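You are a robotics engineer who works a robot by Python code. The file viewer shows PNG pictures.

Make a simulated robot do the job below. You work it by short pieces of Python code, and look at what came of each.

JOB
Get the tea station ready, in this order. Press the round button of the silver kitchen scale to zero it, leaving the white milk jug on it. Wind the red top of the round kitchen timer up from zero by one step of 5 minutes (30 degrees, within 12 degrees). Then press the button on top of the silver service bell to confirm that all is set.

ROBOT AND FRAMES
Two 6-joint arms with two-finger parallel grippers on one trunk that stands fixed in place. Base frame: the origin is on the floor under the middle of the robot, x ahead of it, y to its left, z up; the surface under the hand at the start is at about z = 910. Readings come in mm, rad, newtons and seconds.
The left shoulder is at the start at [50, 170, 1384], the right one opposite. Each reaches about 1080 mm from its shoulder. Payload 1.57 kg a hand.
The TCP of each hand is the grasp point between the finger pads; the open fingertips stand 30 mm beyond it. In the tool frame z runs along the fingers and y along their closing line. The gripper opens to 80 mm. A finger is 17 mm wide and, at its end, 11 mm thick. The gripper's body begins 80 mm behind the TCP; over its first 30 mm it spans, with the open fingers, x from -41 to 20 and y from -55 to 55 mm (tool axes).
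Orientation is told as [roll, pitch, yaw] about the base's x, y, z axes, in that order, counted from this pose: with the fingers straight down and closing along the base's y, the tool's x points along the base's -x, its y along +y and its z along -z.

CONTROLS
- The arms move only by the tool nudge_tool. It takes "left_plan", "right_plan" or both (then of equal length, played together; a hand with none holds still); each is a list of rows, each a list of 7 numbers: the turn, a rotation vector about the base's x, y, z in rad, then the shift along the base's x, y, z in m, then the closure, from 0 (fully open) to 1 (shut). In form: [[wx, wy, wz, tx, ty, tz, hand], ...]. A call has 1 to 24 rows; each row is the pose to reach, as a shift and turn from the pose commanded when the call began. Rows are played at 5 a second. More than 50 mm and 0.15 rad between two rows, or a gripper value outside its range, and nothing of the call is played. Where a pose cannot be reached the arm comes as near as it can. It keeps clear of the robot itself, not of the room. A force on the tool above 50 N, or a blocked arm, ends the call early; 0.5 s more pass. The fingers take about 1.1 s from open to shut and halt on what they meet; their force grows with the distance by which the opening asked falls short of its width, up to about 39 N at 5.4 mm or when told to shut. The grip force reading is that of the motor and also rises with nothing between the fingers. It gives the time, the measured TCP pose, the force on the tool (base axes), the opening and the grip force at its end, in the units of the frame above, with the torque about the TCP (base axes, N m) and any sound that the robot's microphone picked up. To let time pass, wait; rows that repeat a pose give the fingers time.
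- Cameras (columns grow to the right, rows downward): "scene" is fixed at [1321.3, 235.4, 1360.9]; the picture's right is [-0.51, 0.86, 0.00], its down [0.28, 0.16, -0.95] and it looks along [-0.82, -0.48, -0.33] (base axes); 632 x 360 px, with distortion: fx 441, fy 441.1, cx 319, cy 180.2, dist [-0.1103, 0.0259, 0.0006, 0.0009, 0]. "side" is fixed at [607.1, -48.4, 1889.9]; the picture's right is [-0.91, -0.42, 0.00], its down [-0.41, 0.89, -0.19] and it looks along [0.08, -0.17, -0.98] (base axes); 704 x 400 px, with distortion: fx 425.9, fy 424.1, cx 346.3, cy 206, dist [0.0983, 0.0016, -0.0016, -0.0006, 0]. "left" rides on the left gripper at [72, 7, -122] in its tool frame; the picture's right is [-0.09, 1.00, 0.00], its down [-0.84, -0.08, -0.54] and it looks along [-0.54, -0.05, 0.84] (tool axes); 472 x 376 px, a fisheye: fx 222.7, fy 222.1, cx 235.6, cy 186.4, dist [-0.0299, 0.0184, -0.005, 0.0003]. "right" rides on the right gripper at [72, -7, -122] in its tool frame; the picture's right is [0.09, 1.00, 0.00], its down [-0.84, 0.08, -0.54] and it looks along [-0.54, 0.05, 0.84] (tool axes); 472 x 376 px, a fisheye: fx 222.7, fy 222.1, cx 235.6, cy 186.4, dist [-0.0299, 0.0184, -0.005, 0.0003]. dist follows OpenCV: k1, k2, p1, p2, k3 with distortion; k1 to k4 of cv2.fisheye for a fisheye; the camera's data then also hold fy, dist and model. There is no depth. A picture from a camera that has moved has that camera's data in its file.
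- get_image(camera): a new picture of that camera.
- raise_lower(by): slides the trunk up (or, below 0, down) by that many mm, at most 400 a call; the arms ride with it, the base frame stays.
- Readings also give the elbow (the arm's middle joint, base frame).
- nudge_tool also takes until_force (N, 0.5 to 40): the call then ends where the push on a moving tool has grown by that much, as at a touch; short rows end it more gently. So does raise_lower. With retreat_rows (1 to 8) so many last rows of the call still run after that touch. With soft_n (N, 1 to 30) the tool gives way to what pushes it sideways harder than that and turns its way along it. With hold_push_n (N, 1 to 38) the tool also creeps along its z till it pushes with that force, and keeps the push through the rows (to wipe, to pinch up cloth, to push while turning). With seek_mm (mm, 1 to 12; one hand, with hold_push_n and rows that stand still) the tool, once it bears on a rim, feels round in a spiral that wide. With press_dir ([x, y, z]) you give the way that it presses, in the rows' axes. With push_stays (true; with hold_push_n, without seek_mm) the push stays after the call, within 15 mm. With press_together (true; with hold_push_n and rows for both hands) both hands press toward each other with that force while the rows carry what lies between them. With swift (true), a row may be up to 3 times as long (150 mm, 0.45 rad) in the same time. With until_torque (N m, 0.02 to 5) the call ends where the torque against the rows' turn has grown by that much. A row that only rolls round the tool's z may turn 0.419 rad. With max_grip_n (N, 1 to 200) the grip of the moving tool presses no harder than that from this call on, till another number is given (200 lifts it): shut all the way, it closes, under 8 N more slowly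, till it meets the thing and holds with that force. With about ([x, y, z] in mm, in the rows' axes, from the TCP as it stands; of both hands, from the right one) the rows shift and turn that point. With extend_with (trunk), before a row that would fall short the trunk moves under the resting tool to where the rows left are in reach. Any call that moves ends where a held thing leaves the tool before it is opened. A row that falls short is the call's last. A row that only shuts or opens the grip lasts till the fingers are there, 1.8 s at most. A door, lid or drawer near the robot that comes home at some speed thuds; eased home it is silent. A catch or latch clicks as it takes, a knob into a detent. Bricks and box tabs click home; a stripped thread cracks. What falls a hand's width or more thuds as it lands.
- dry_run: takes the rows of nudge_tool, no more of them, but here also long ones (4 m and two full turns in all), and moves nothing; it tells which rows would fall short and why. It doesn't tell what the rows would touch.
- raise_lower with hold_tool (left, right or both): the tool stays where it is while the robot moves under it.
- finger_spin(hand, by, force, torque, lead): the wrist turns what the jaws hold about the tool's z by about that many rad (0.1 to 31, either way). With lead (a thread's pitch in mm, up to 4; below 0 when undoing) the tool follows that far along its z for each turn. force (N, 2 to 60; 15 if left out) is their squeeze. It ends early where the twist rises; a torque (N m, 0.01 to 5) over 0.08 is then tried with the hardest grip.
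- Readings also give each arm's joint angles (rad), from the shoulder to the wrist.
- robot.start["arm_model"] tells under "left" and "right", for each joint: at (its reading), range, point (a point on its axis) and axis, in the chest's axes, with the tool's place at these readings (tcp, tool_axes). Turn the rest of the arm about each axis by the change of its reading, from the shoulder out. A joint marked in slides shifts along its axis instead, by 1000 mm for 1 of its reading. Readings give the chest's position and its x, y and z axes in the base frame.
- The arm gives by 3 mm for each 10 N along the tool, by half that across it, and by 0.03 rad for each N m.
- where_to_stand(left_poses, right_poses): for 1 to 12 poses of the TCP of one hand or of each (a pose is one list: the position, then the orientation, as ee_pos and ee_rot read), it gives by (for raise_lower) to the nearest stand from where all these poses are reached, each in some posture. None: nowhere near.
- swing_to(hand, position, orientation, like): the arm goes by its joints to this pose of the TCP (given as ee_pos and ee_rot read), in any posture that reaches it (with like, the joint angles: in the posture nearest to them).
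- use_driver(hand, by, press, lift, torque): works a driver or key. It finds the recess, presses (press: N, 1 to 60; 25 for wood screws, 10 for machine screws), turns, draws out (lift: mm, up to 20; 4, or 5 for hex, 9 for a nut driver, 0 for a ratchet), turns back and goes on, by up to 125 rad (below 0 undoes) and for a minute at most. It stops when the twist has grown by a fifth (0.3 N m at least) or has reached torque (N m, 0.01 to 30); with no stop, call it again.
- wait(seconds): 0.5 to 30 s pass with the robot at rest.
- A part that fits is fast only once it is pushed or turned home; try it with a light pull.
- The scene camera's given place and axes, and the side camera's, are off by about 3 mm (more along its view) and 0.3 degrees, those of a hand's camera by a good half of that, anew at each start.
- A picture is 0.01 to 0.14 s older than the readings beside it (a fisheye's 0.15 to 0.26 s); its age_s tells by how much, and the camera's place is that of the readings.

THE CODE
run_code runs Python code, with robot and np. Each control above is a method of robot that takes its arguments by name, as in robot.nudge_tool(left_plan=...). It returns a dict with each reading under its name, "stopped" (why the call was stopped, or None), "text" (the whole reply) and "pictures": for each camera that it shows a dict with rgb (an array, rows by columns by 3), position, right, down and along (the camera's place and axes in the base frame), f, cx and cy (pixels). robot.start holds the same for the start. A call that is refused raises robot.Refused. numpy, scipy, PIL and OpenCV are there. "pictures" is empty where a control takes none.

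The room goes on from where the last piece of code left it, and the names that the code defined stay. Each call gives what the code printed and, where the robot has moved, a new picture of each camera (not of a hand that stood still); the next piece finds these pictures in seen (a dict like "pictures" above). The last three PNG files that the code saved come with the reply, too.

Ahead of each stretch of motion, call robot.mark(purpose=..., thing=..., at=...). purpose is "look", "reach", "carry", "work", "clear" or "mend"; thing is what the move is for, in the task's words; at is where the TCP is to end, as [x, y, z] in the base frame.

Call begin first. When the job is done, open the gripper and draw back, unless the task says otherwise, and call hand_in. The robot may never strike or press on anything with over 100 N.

Request:
begin()

```text
The code runs in /workdir/runs/start0.
time: 0.0
left_ee_pos: [793.1, 170.0, 1163.4]
left_ee_rot: [0.001, 0.001, -0.001]
left_ft_force: [-0.2, 0.4, -0.1]
left_ft_torque: [-0.02, -0.02, 0.02]
left_grip_width: 79.8
left_finger_force: 0.1
left_joint angles: [0.0, 0.0, 0.157, 0.187, 0.0, -1.571, 0.0]
left_elbow: [693.2, 167.2, 1383.0]
right_ee_pos: [469.6, -440.0, 1163.2]
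right_ee_rot: [0.0, -0.002, -0.001]
right_ft_force: [1.0, 0.6, -0.3]
right_ft_torque: [-0.04, 0.02, 0.01]
right_grip_width: 80.2
right_finger_force: 0.0
right_joint angles: [0.572, 0.0, 0.059, 0.038, 0.0, -1.571, -0.572]
right_elbow: [385.5, -384.4, 1382.1]
trunk travel left (down, up): [-889.0, 81.0]
chest position: [0.5, 0.4, 1383.4]
chest axes: [[1.0, 0.0, -0.0005], [0.0, 1.0, 0.0004], [0.0005, -0.0004, 1.0]]
at 0 s; pictures: scene, right, left, side
```

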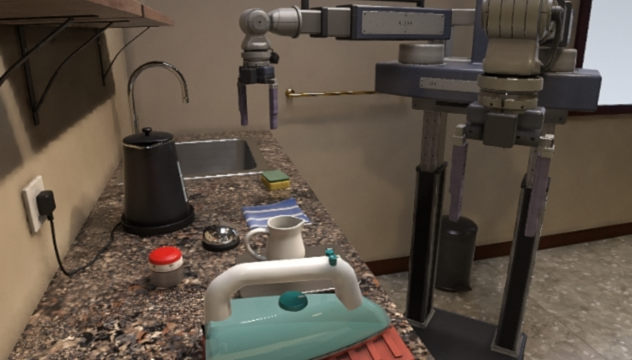

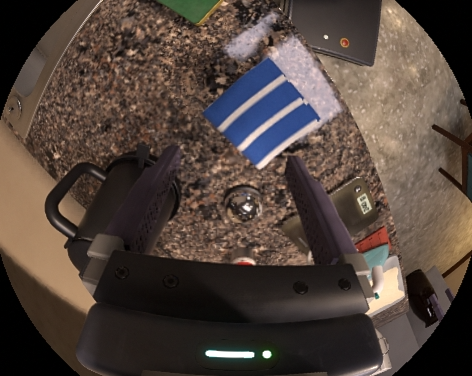

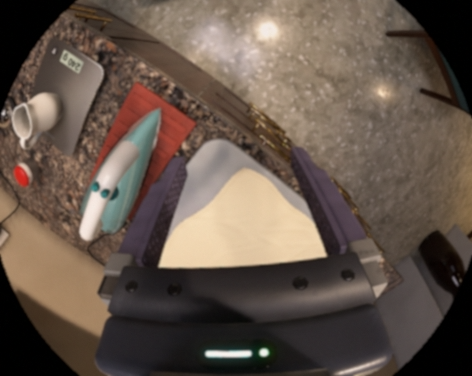

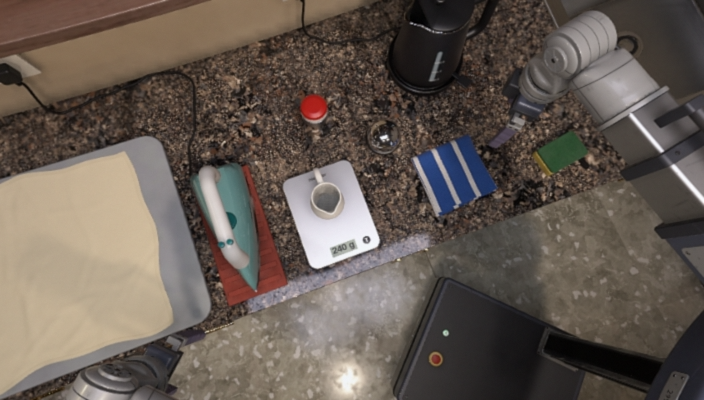

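```python
import cv2, numpy as np
from PIL import Image
print(robot.start.keys())
print(robot.start['arm_model'])
P0=robot.start['pictures']
for k,v in P0.items():
    print(k,{a:(b if a!='rgb' else b.shape) for a,b in v.items()})
def crop(p,x0,y0,x1,y1,s,name):
    im=p['rgb'][y0:y1,x0:x1]
    im=cv2.resize(im,None,fx=s,fy=s,interpolation=cv2.INTER_CUBIC)
    Image.fromarray(im).save(name)
crop(P0['side'],270,80,420,280,6,'a.png')
crop(P0['scene'],130,190,350,310,6,'b.png')
crop(P0['right'],200,150,400,290,6,'c.png')
```

```text
dict_keys(['stopped', 'text', 'time', 'left_ee_pos', 'left_ee_rot', 'left_ft_force', 'left_ft_torque', 'left_grip_width', 'left_finger_force', 'left_joint angles', 'left_elbow', 'right_ee_pos', 'right_ee_rot', 'right_ft_force', 'right_ft_torque', 'right_grip_width', 'right_finger_force', 'right_joint angles', 'right_elbow', 'trunk travel left (down, up)', 'chest position', 'chest axes', 'pictures', 'arm_model'])
{'left': {'at': [0.0, 0.0, 0.15656, 0.18605, 0.0, -1.5708, 0.0], 'range': [[-1.8675, 1.8675], [0.0, 0.0], [0.0, 0.24435], [0.0, 0.24435], [-2.86234, 2.86234], [-2.00713, 2.00713], [-3.00197, 3.00197]], 'point': [[49.3, 170.5, -109.4], [49.3, 170.5, 0.6], [485.8, 170.5, 0.9], [691.9, 170.5, 1.0], [691.9, 170.5, 1.0], [791.9, 170.5, 1.0], [791.9, 170.5, -64.0]], 'axis': [[-0.0005, 0.0004, 1.0], [0.0, 0.0, 0.0], [1.0, 0.0, 0.0005], [1.0, 0.0, 0.0005], [-1.0, 0.0, -0.0005], [0.0, -1.0, 0.0003], [-0.0005, 0.0003, 1.0]], 'slides': [False, False, True, True, False, False, False], 'tcp': [792.0, 170.4, -219.0], 'tool_axes': [[-1.0, 0.0, -0.0005], [0.0, 1.0, -0.0003], [0.0005, -0.0003, -1.0]]}, 'right': {'at': [0.57212, 0.0, 0.05969, 0.0384, 0.0, -1.5708, -0.57212], 'range': [[-1.8675, 1.8675], [0.0, 0.0], [0.0, 0.24435], [0.0, 0.24435], [-2.86234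, 2.86234], [-2.00713, 2.00713], [-3.00197, 3.00197]], 'point': [[49.3, -169.5, -109.2], [49.3, -169.5, 0.8], [334.9, -353.4, 1.0], [384.0, -385.0, 1.0], [384.0, -385.0, 1.0], [468.1, -439.2, 1.1], [468.1, -439.2, -63.9]], 'axis': [[0.0005, -0.0004, -1.0], [0.0, 0.0, 0.0], [0.8408, -0.5414, 0.0006], [0.8408, -0.5414, 0.0006], [0.8408, -0.5414, 0.0006], [-0.5414, -0.8408, 0.0001], [0.0004, -0.0004, -1.0]], 'slides': [False, False, True, True, False, False, False], 'tcp': [468.2, -439.3, -218.9], 'tool_axes': [[-1.0, 0.0, -0.0004], [0.0, 1.0, -0.0004], [0.0004, -0.0004, -1.0]]}}
scene {'position': array([1321.3,  235.4, 1360.9]), 'right': array([-0.5052,  0.863 ,  0.    ]), 'down': array([ 0.2817,  0.1649, -0.9452]), 'along': array([-0.8158, -0.4775, -0.3264]), 'f': 441.0, 'cx': 319.0, 'cy': 180.2, 'fy': 441.1, 'dist': array([-0.1103,  0.0259,  0.0006,  0.0009,  0.    ]), 'model': 'radial', 'age_s': 0.113, 'rgb': (360, 632, 3)}
right {'position': array([ 396.5, -446.6, 1285.4]), 'right': array([-9.200e-02,  9.957e-01,  7.000e-04]), 'down': array([0.8376, 0.077 , 0.5407]), 'along': array([ 0.5384,  0.0503, -0.8412]), 'f': 222.7, 'cx': 235.6, 'cy': 186.4, 'fy': 222.1, 'dist': array([-0.0299,  0.0184, -0.005 ,  0.0003]), 'model': 'fisheye', 'age_s': 0.235, 'rgb': (376, 472, 3)}
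left {'position': array([ 721. ,  177.3, 1285.3]), 'right': array([0.0918, 0.9958, 0.0017]), 'down': array([ 0.8369, -0.078 ,  0.5418]), 'along': array([ 0.5396, -0.0484, -0.8405]), 'f': 222.7, 'cx': 235.6, 'cy': 186.4, 'fy': 222.1, 'dist': array([-0.0299,  0.0184, -0.005 ,  0.0003]), 'model': 'fisheye', 'age_s': 0.17, 'rgb': (376, 472, 3)}
side {'position': array([ 607.1,  -48.4, 1889.9]), 'right': array([-0.9082, -0.4185,  0.    ]), 'down': array([-0.4112,  0.8924, -0.186 ]), 'along': array([ 0.0779, -0.169 , -0.9825]), 'f': 425.9, 'cx': 346.3, 'cy': 206.0, 'fy': 424.1, 'dist': array([ 0.0983,  0.0016, -0.0016, -0.0006,  0.    ]), 'model': 'radial', 'age_s': 0.114, 'rgb': (400, 704, 3)}
at 0 s; pictures: a.png, b.png, c.png
```

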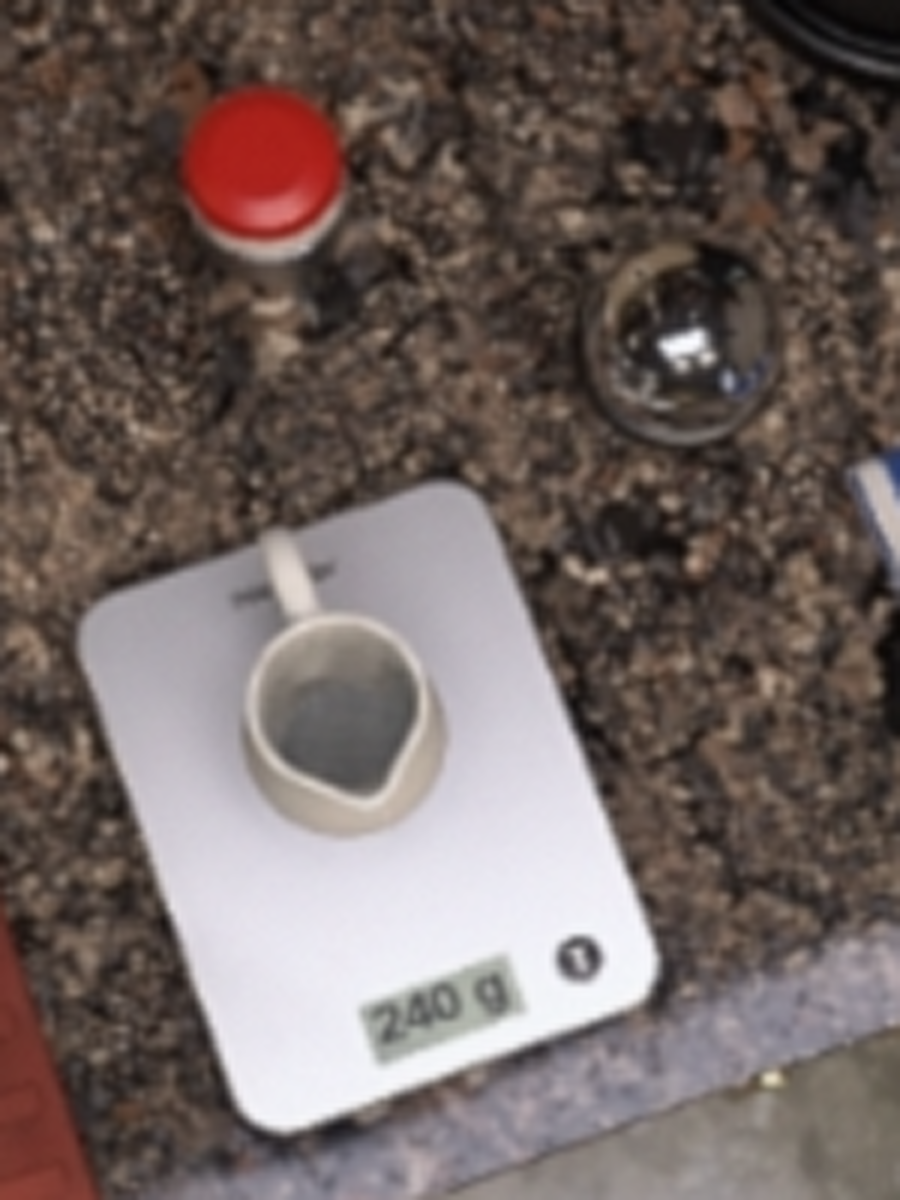

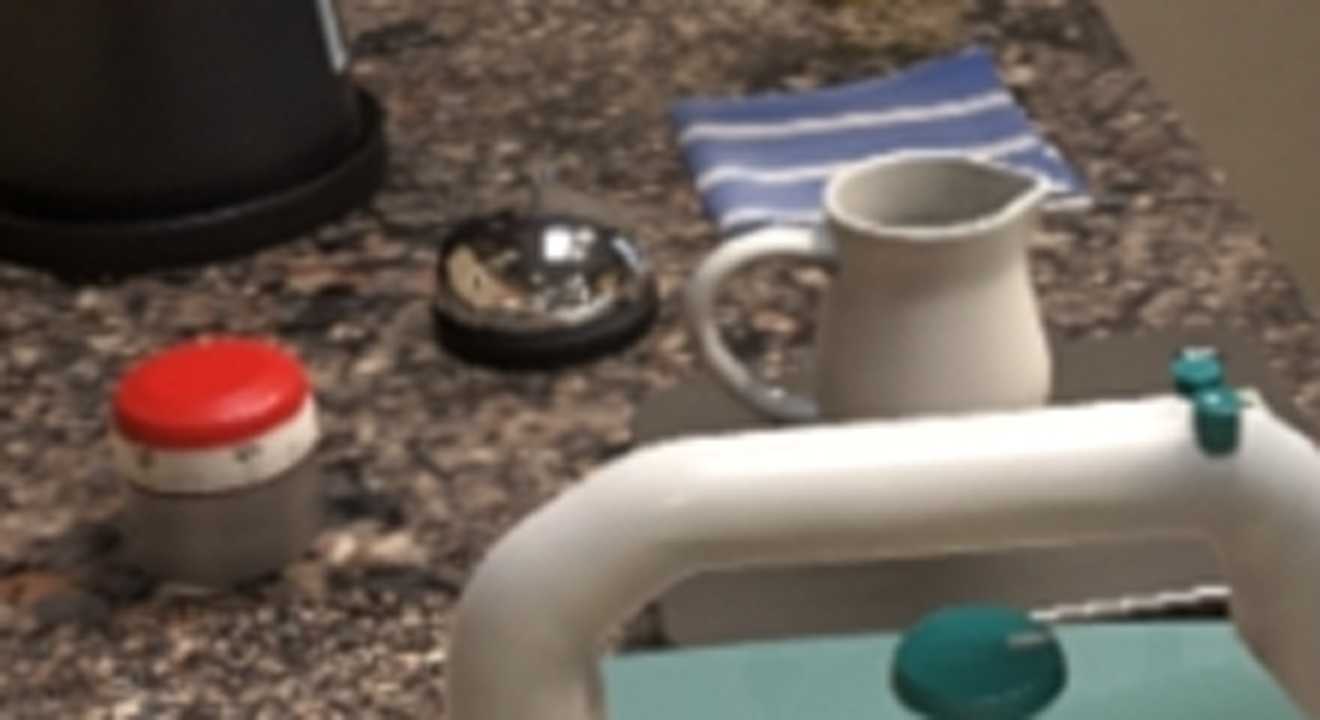

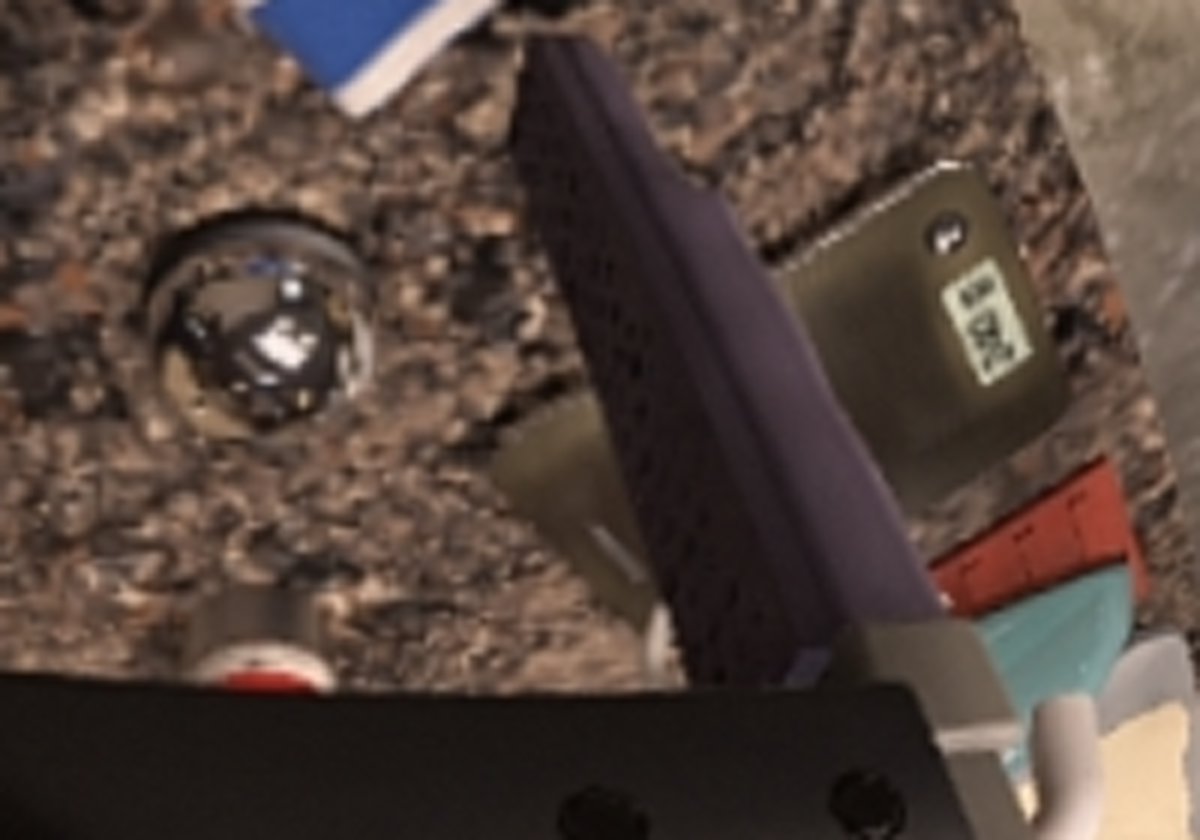

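```python
def K(p): return np.array([[p['f'],0,p['cx']],[0,p['fy'],p['cy']],[0,0,1.]])
def Rm(p): return np.stack([p['right'],p['down'],p['along']],1)
def ray(p,u,v):
    pt=np.array([[[u,v]]],float)
    if p['model']=='fisheye': n=cv2.fisheye.undistortPoints(pt,K(p),np.array(p['dist']))[0,0]
    else: n=cv2.undistortPoints(pt,K(p),np.array(p['dist']))[0,0]
    d=Rm(p)@np.array([n[0],n[1],1]); return np.array(p['position']),d/np.linalg.norm(d)
def proj(p,X):
    X=np.atleast_2d(np.array(X,float)); c=(X-p['position'])@np.linalg.inv(Rm(p)).T
    if p['model']=='fisheye': r,_=cv2.fisheye.projectPoints(c[None],np.zeros(3),np.zeros(3),K(p),np.array(p['dist']))
    else: r,_=cv2.projectPoints(c,np.zeros(3),np.zeros(3),K(p),np.array(p['dist']))
    return r.reshape(-1,2)
def onz(p,u,v,z):
    o,d=ray(p,u,v); return o+d*(z-o[2])/d[2]
def tri(obs):
    A=np.zeros((3,3));b=np.zeros(3)
    rs=[ray(*o) for o in obs]
    for o,d in rs:
        M=np.eye(3)-np.outer(d,d);A+=M;b+=M@o
    X=np.linalg.solve(A,b)
    return X,[float(np.linalg.norm(np.cross(X-o,d))) for o,d in rs]
def getp(c):
    r=robot.get_image(camera=c)
    return r['pictures'][c]
def avg(c,n=8):
    ps=[getp(c) for i in range(n)]
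    p=dict(ps[-1]); p['rgb']=np.mean([q['rgb'].astype(float) for q in ps],0).round().astype(np.uint8); return p
A0={c:avg(c) for c in ['scene','side','left','right']}
def uc(x0,y0,s,u,v): return (x0+(u+.5)/s-.5,y0+(v+.5)/s-.5)
np.set_printoptions(precision=1,suppress=True)
print('button',tri([(P0['side'],*uc(270,80,6,578,958)),(P0['right'],*uc(200,150,6,945,234))]))
print('timer',tri([(P0['side'],*uc(270,80,6,263,158)),(P0['scene'],*uc(130,190,6,212,378))]))
print('bell',tri([(P0['side'],*uc(270,80,6,686,322)),(P0['scene'],*uc(130,190,6,542,180))]))
for uv in [(250,313),(430,248),(620,178),(180,340),(100,365)]: print(uv,onz(P0['side'],*uv,910))
crop(A0['scene'],140,205,250,300,10,'a.png')
crop(A0['side'],290,85,410,165,10,'b.png')
crop(A0['left'],0,30,130,200,6,'c.png')
```

```text
button (array([ 609.7, -162.1,  925.3]), [1.403571313344809, 1.4035713133450474])
timer (array([ 843.6, -384.4,  968.2]), [4.278579690686683, 4.278579690686741])
bell (array([ 673.1, -395.9,  966.6]), [0.44568144377140817, 0.4456814437714333])
(250, 313) [776.9  92.1 910. ]
(430, 248) [ 469.6 -207.8  910. ]
(620, 178) [ 144.  -537.4  910. ]
(180, 340) [887.1 202.7 910. ]
(100, 365) [1011.6  310.5  910. ]
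at 0 s; pictures: a.png, b.png, c.png
```

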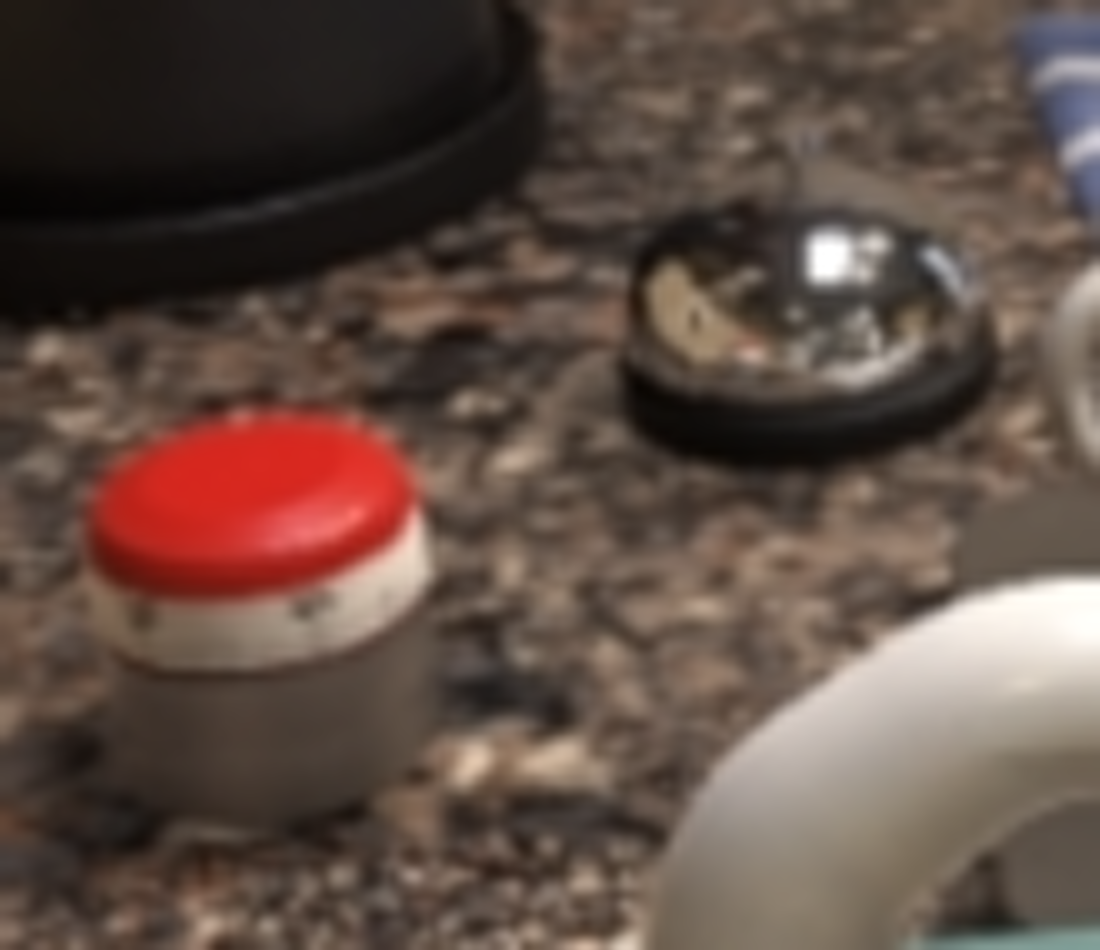

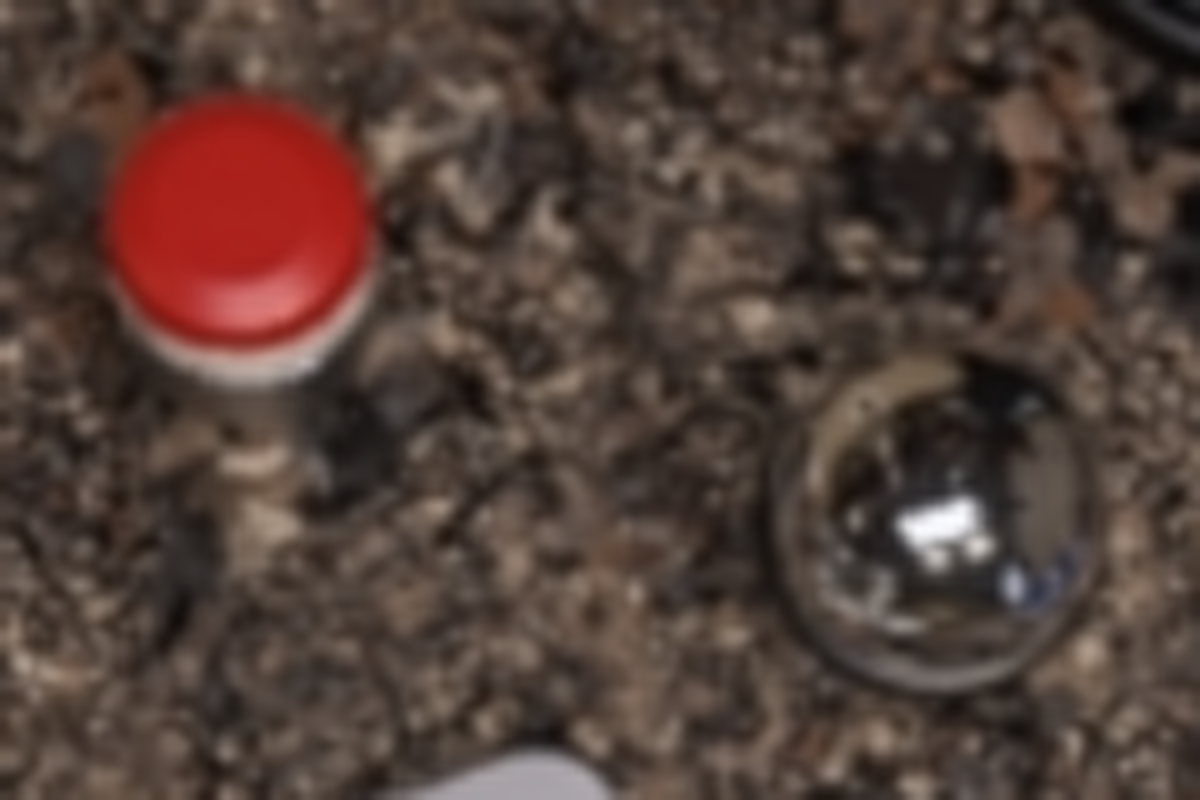

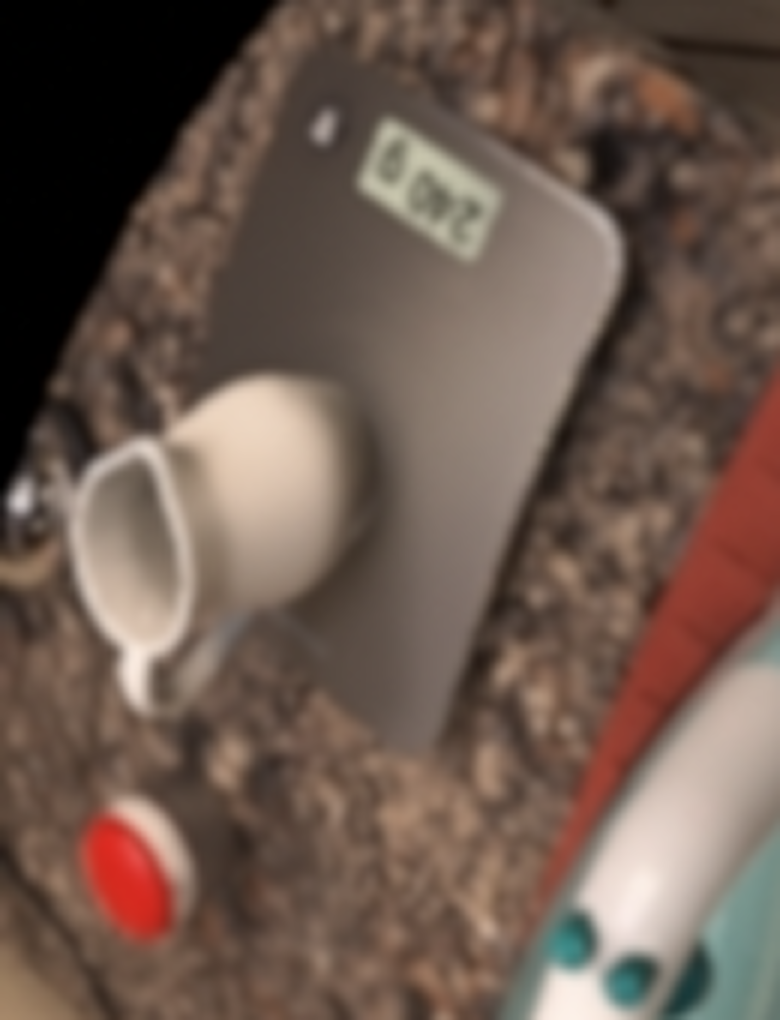

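```python
print('button',tri([(P0['side'],*uc(270,80,6,578,958)),(P0['right'],*uc(200,150,6,945,234)),(A0['left'],*uc(0,30,6,323,127))]))
print('timer',tri([(P0['side'],*uc(290,85,10,238,210)),(P0['scene'],*uc(140,205,10,250,478)),(A0['left'],*uc(0,30,6,120,882))]))
print('spout',tri([(P0['side'],*uc(270,80,6,372,803)),(P0['scene'],*uc(130,190,6,1043,184)),(A0['left'],*uc(0,30,6,152,443))]))
print('mat corner',tri([(P0['side'],208,315),(P0['left'],213,139)]))
print('iron btn',tri([(P0['side'],230,243),(P0['scene'],329,251)]))
print('kettle base',onz(P0['side'],427,57,915), 'knob', tri([(P0['side'],444,-4),(P0['scene'],147,130)]))
print(robot.dry_run(right_plan=[[0,0,-0.785,0.14,0.278,0,1],[0,0,-0.785,0.14,0.278,-0.03,1],[0,0,-0.785,0.14,0.278,-0.06,1],[0,0,-0.785,0.14,0.278,-0.12,1],[0,0,-0.785,0.14,0.278,-0.21,1]])['text'])
print(robot.where_to_stand(right_poses=[[610,-162,955,0,0,-0.785],[844,-384,975,0,0,-0.785],[673,-396,995,0,0,-0.785]])['text'])
crop(A0['side'],100,150,400,400,4,'a.png')
crop(A0['scene'],0,0,632,360,2,'b.png')
```

```text
button (array([ 609.3, -162.6,  926.6]), [1.5332316752461908, 1.5529818084237434, 0.5987594487657544])
timer (array([ 844.5, -384.6,  967.6]), [4.681023684974385, 4.144897713583902, 1.7953622211571023])
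spout (array([ 694.7, -167.6, 1025.6]), [3.2205744922700803, 2.4833982042229836, 0.9409325687575832])
mat corner (array([850.7, 128.3, 932.7]), [1.7968479432991078, 1.796847943298818])
iron btn (array([ 843.7,  -29.5, 1068.4]), [1.2089345961705733, 1.2089345961704607])
kettle base [ 660.8 -638.1  915. ] knob (array([ 665.1, -622.1, 1142.8]), [4.640026429506449, 4.640026429506613])
right hand would fall short: row 2, 3, 4, 5 (row 2: the arm can't take that pose from this posture; short by 30.0 mm and 0.0 rad; no clear posture reaches the last pose from here; with extend_with the robot looks for a place from which the rows are in reach)
by: None
at 0 s; pictures: scene, side, a.png, b.png
```

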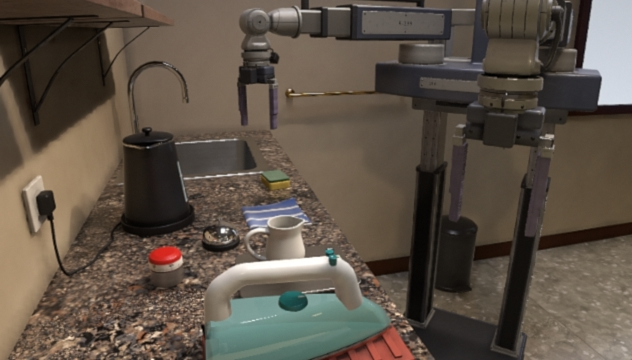

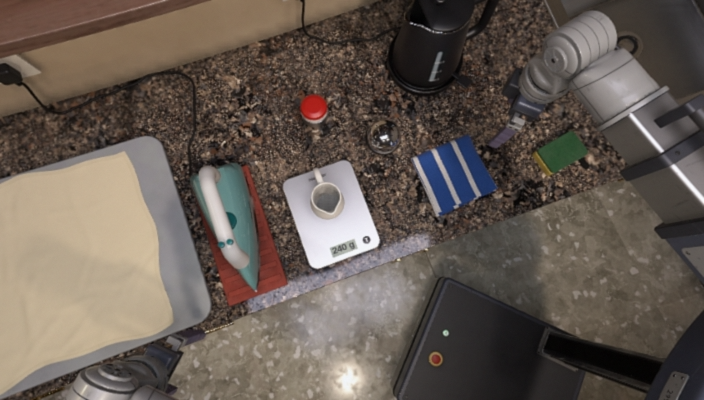

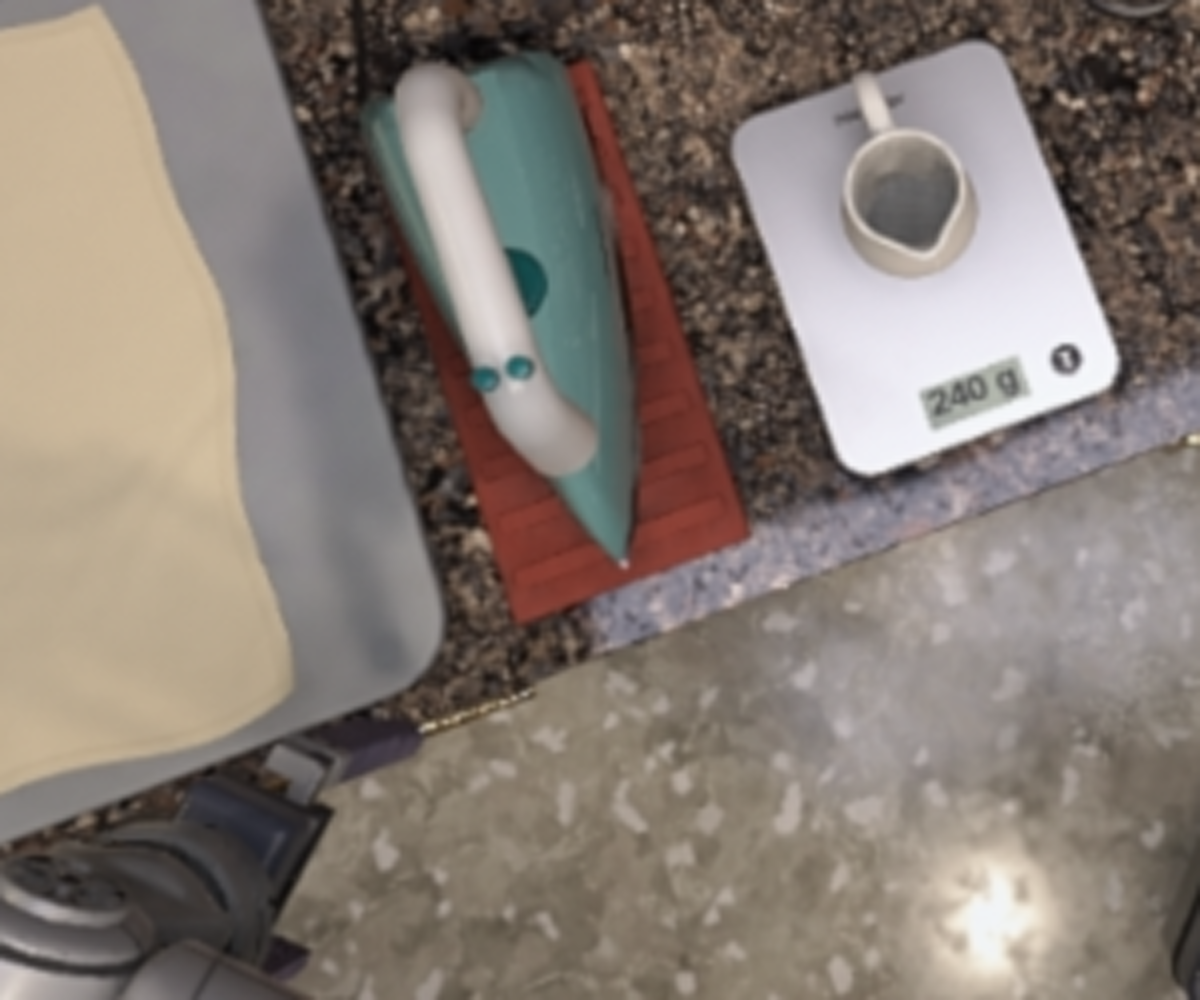

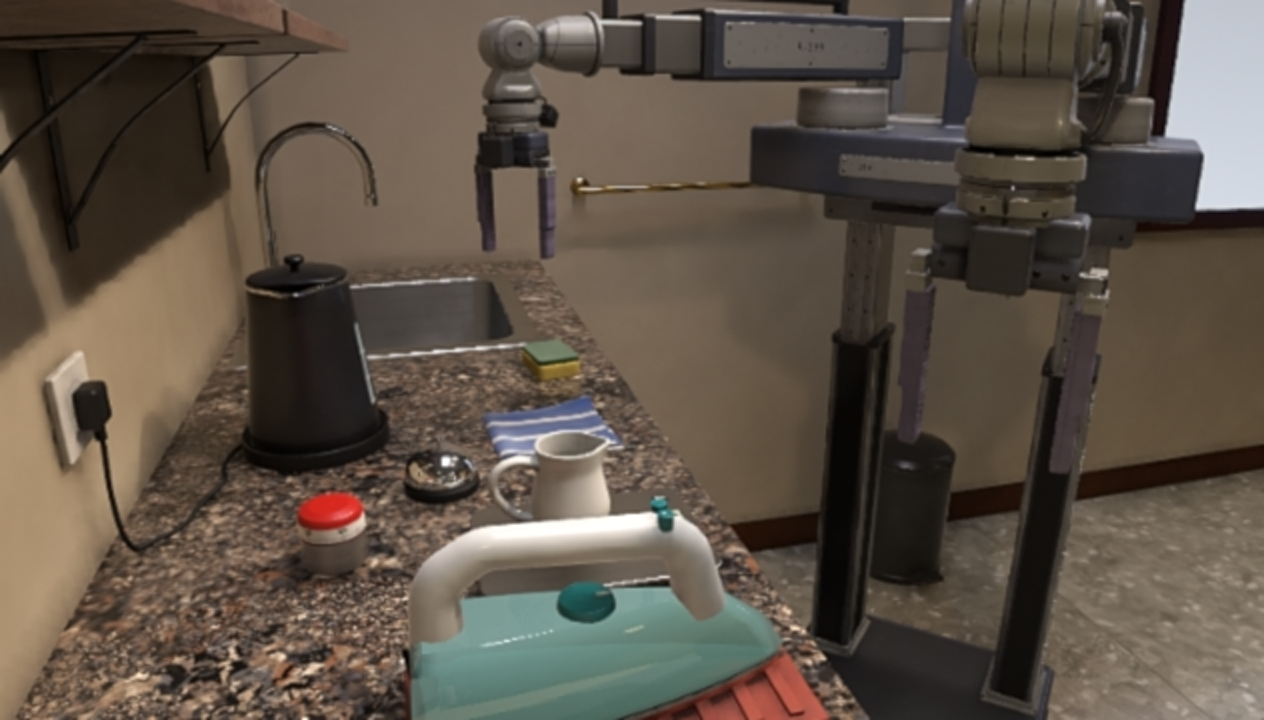

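```python
def dr(**k):
    try: print(robot.dry_run(**k)['text'])
    except Exception as e: print('ERR',e)
dr(right_plan=[[0,0,0,0,0,-z,0] for z in (0.002,0.005,0.01,0.02,0.04)])
dr(right_plan=[[0,0,0,0,0,z,0] for z in (0.002,0.005,0.01,0.02,0.04)])
pl=[[0,0,0,0,0,-z,0] for z in (0.002,0.005,0.01,0.02,0.04,0.06,0.1,0.15,0.2)]
dr(right_plan=pl,left_plan=pl)
dr(right_plan=pl,extend_with='trunk')
for p in [[610,-162,955,0,0,-0.785],[844,-384,975,0,0,-0.785],[673,-396,995,0,0,-0.785]]:
    print(robot.where_to_stand(right_poses=[p])['text'])
```

```text
right hand would fall short: row 2, 3, 4, 5 (row 2: the arm can't take that pose from this posture; short by 5.0 mm and 0.0 rad; no clear posture reaches the last pose from here; with extend_with the robot looks for a place from which the rows are in reach)
right hand would fall short: row 2, 3, 4, 5 (row 2: the arm can't take that pose from this posture; short by 5.0 mm and 0.0 rad; no clear posture reaches the last pose from here; with extend_with the robot looks for a place from which the rows are in reach)
left hand would fall short: row 2, 3, 4, 5, 6, 7, 8, 9 (row 2: the arm can't take that pose from this posture; short by 5.0 mm and 0.0 rad; the last pose is in reach with the trunk moved by -200.0 mm; with extend_with the robot looks for a place from which the rows are in reach)
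right hand would fall short: row 2, 3, 4, 5, 6, 7, 8, 9 (row 2: the arm can't take that pose from this posture; short by 5.0 mm and 0.0 rad; the last pose is in reach with the trunk moved by -200.0 mm; with extend_with the robot looks for a place from which the rows are in reach)
right hand would fall short: row 2, 3, 4, 5, 6, 7, 8, 9 (row 2: the arm can't take that pose from this posture; short by 5.0 mm and 0.0 rad; the last pose is in reach with the trunk moved by -200.0 mm; with extend_with the robot looks for a place from which the rows are in reach)
by: None
by: None
by: None
at 0 s; pictures: scene, side
```

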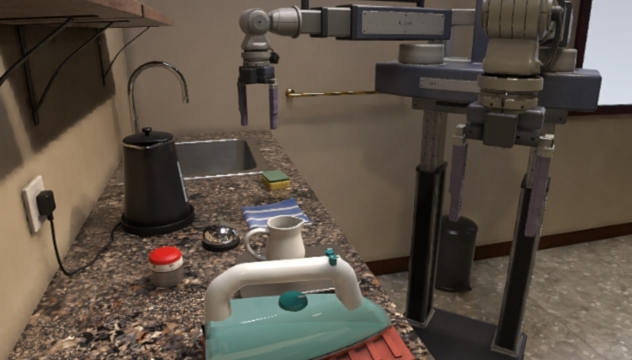

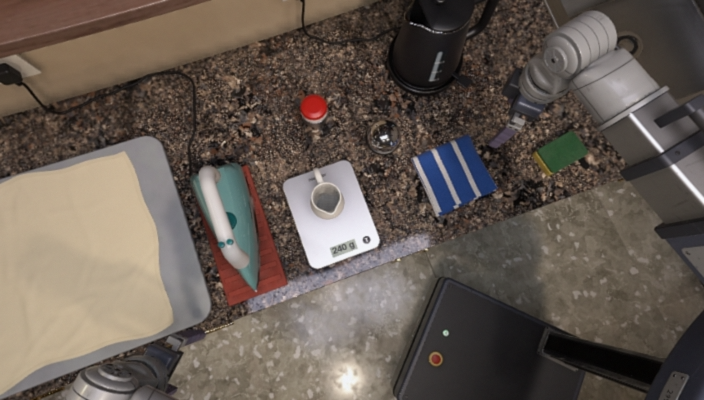

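```python
from scipy.spatial.transform import Rotation as Rot
def ss(n):
    t=np.arange(1,n+1)/n; return t*t*(3-2*t)
def show(r):
    print({k:r[k] for k in r if k in('stopped','time','right_ee_pos','right_ee_rot','right_ft_force','right_ft_torque','right_grip_width','right_finger_force','left_ee_pos','left_ft_force')})
B=np.array([609.3,-162.6,926.6])
cur=np.array(robot.start['right_ee_pos'])
d=(B-cur)/1000
robot.mark(purpose='reach',thing='round button of the silver kitchen scale',at=[609.3,-162.6,957])
plan=[[0,0,-0.785*s,d[0]*s,d[1]*s,0,min(1,(i+1)/7)] for i,s in enumerate(ss(10))]
r=robot.nudge_tool(right_plan=plan); print(r['text'])
P1=getp('right')
r=robot.raise_lower(by=-170); print(r['text'])
P2=avg('right',4)
crop(P1,0,0,472,376,2,'a.png')
crop(P2,150,70,330,220,6,'b.png')
print(proj(P1,B),proj(P2,B))
```

```text
time: 3.4
left_ee_pos: [793.3, 170.1, 1163.2]
left_ee_rot: [0.001, 0.002, -0.001]
left_ft_force: [-0.5, 0.9, 0.3]
left_ft_torque: [0.0, 0.03, -0.01]
left_grip_width: 79.8
left_finger_force: 0.1
left_joint angles: [0.0, 0.0, 0.157, 0.187, 0.0, -1.571, 0.0]
left_elbow: [693.2, 167.2, 1383.0]
right_ee_pos: [609.8, -163.9, 1161.8]
right_ee_rot: [0.0, -0.003, -0.784]
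right_ft_force: [-0.1, -0.8, -0.4]
right_ft_torque: [0.0, -0.02, 0.03]
right_grip_width: 0.0
right_finger_force: 30.2
right_joint angles: [-0.012, 0.0, 0.089, 0.068, 0.0, -1.567, 0.796]
right_elbow: [506.4, -162.3, 1381.7]
right joints allow a turn about the tool's z of: [2.094, -3.665]
trunk travel left (down, up): [-889.0, 81.0]
chest position: [0.7, 0.9, 1383.4]
chest axes: [[1.0, 0.0, -0.0006], [0.0, 1.0, 0.0], [0.0006, 0.0, 1.0]]
time: 5.9
left_ee_pos: [793.9, 170.9, 993.6]
left_ee_rot: [0.001, 0.002, -0.001]
left_ft_force: [0.2, 0.4, -0.3]
left_ft_torque: [0.0, 0.01, 0.03]
left_grip_width: 79.8
left_finger_force: 0.2
left_joint angles: [0.0, 0.0, 0.157, 0.187, 0.0, -1.571, 0.0]
left_elbow: [694.4, 170.0, 1214.5]
right_ee_pos: [608.0, -164.1, 994.3]
right_ee_rot: [0.0, -0.003, -0.784]
right_ft_force: [-0.7, -0.5, 0.0]
right_ft_torque: [0.02, 0.05, 0.0]
right_grip_width: 0.0
right_finger_force: 30.4
right_joint angles: [-0.012, 0.0, 0.089, 0.068, 0.0, -1.567, 0.796]
right_elbow: [506.9, -164.0, 1214.3]
trunk travel left (down, up): [-719.0, 251.0]
chest position: [0.7, -0.3, 1214.2]
chest axes: [[1.0, 0.0, -0.0006], [0.0, 1.0, 0.0], [0.0006, 0.0, 1.0]]
[[236.  102.8]] [[235.8 140.5]]
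at 6 s; pictures: scene, right, left, side, a.png, b.png
```

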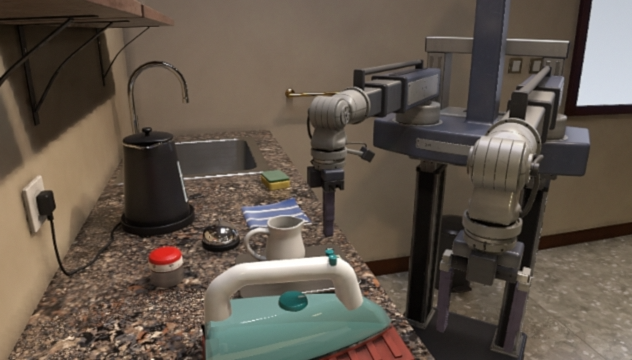

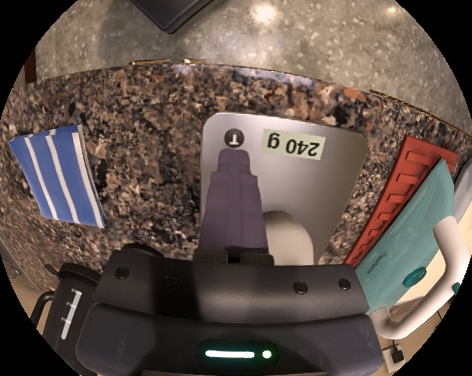

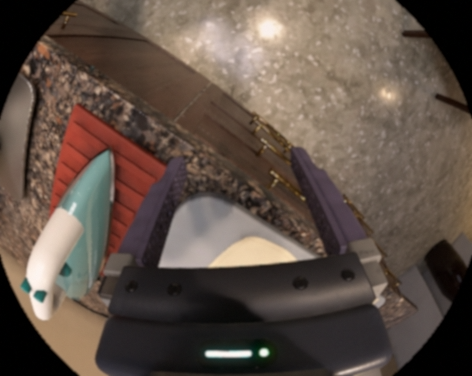

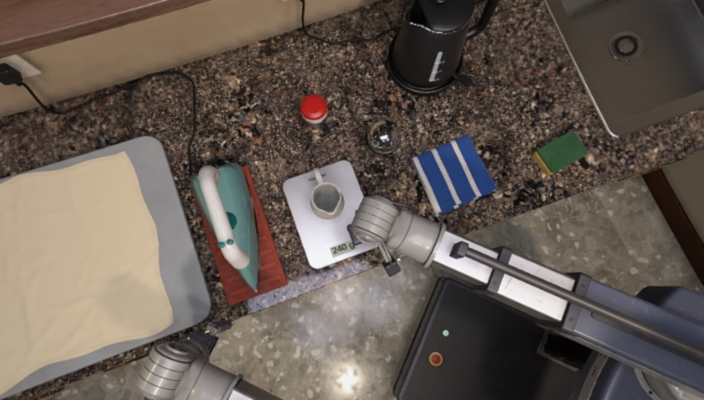

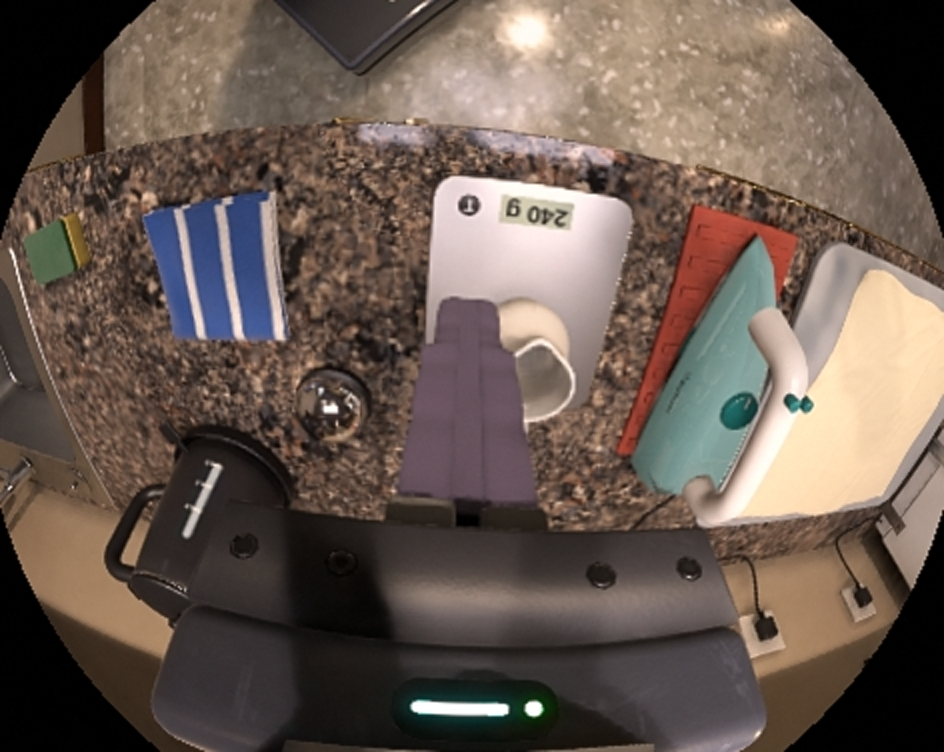

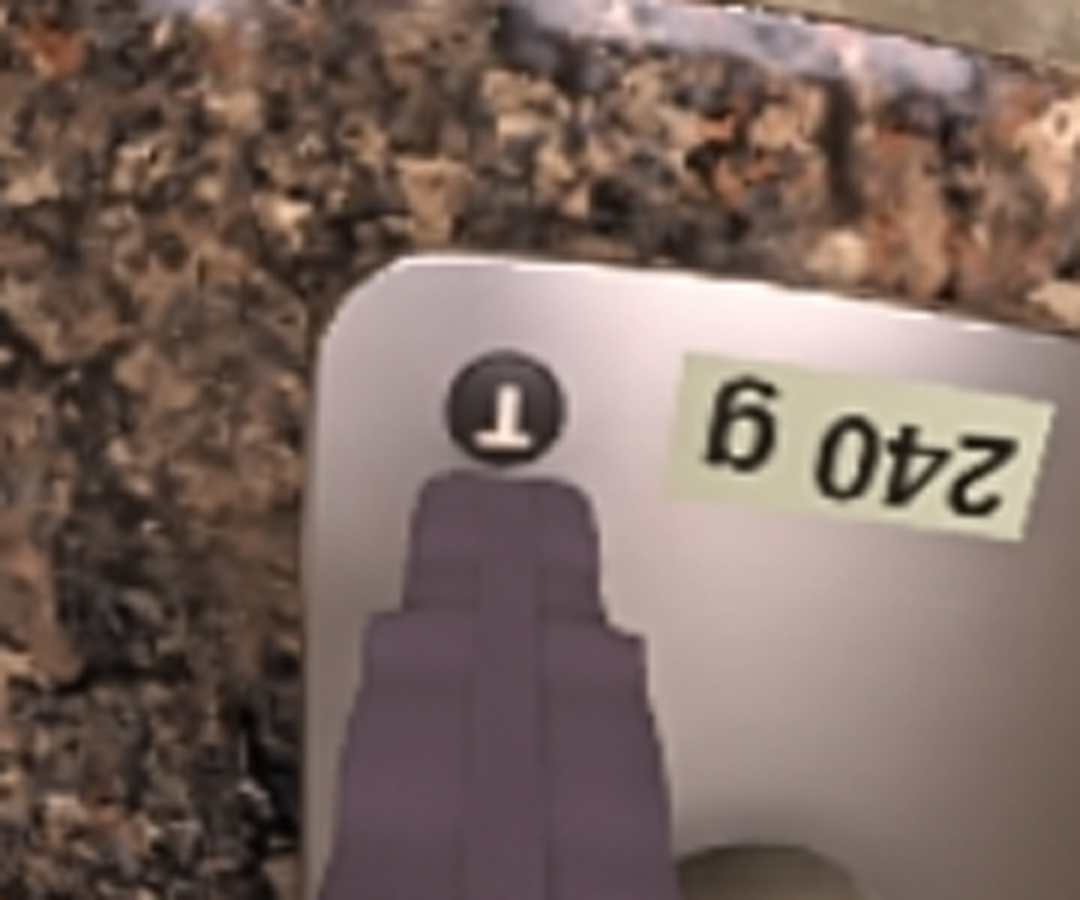

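```python
ub=uc(150,70,6,506,408)
print(ub)
print(tri([(P0['side'],*uc(270,80,6,578,958)),(P0['right'],*uc(200,150,6,945,234)),(A0['left'],*uc(0,30,6,323,127)),(P1,*uc(0,0,2,469,205)),(P2,*ub)]))
print(tri([(P0['right'],*uc(200,150,6,945,234)),(P1,*uc(0,0,2,469,205)),(P2,*ub)]))
for z in (924,927,930): print(onz(P2,*ub,z))
print('tip edge',onz(P2,*uc(150,70,6,508,474),994.3-30), np.array([608,-164.1])+8.5*np.array([-.707,.707]))
```

```text
(233.91666666666669, 137.58333333333331)
(array([ 608.2, -163.1,  926. ]), [2.687196768474052, 0.9729292182090755, 1.0522971424246952, 1.771099886894871, 2.0233620793659783])
(array([ 606.6, -163.1,  927.2]), [0.6120413921762847, 1.0381231358572274, 1.2997181196122831])
[ 606.8 -162.7  924. ]
[ 605.9 -162.   927. ]
[ 605.1 -161.3  930. ]
tip edge [ 602.4 -158.3  964.3] [ 602.  -158.1]
at 6 s; pictures: none, as the robot has not moved
```

```python
robot.mark(purpose='work',thing='round button of the silver kitchen scale',at=[608,-164,955])
r=robot.raise_lower(by=-42,until_force=5); print(r['text'])
P3=getp('right'); crop(P3,150,70,370,220,5,'a.png')
```

```text
time: 8.8
left_ee_pos: [792.9, 168.8, 958.2]
left_ee_rot: [0.001, 0.001, -0.001]
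left_ft_force: [0.0, -0.8, 0.4]
left_ft_torque: [-0.01, 0.03, 0.01]
left_grip_width: 79.8
left_finger_force: 0.2
left_joint angles: [0.0, 0.0, 0.157, 0.187, 0.0, -1.571, 0.0]
left_elbow: [692.1, 168.0, 1178.4]
right_ee_pos: [608.0, -163.9, 957.7]
right_ee_rot: [0.0, -0.003, -0.784]
right_ft_force: [0.0, -0.9, 6.1]
right_ft_torque: [-0.02, 0.04, 0.05]
right_grip_width: 0.0
right_finger_force: 30.6
right_joint angles: [-0.012, 0.0, 0.089, 0.07, 0.0, -1.569, 0.794]
right_elbow: [506.9, -164.1, 1179.4]
trunk travel left (down, up): [-684.0, 286.0]
chest position: [1.1, 1.6, 1178.8]
chest axes: [[1.0, 0.0, -0.0002], [0.0, 1.0, -0.0001], [0.0002, 0.0001, 1.0]]
heard: click
stopped: the force on the tool changed by as much as was asked; the commanded pose is now the measured one
at 9 s; pictures: scene, right, left, side, a.png
```

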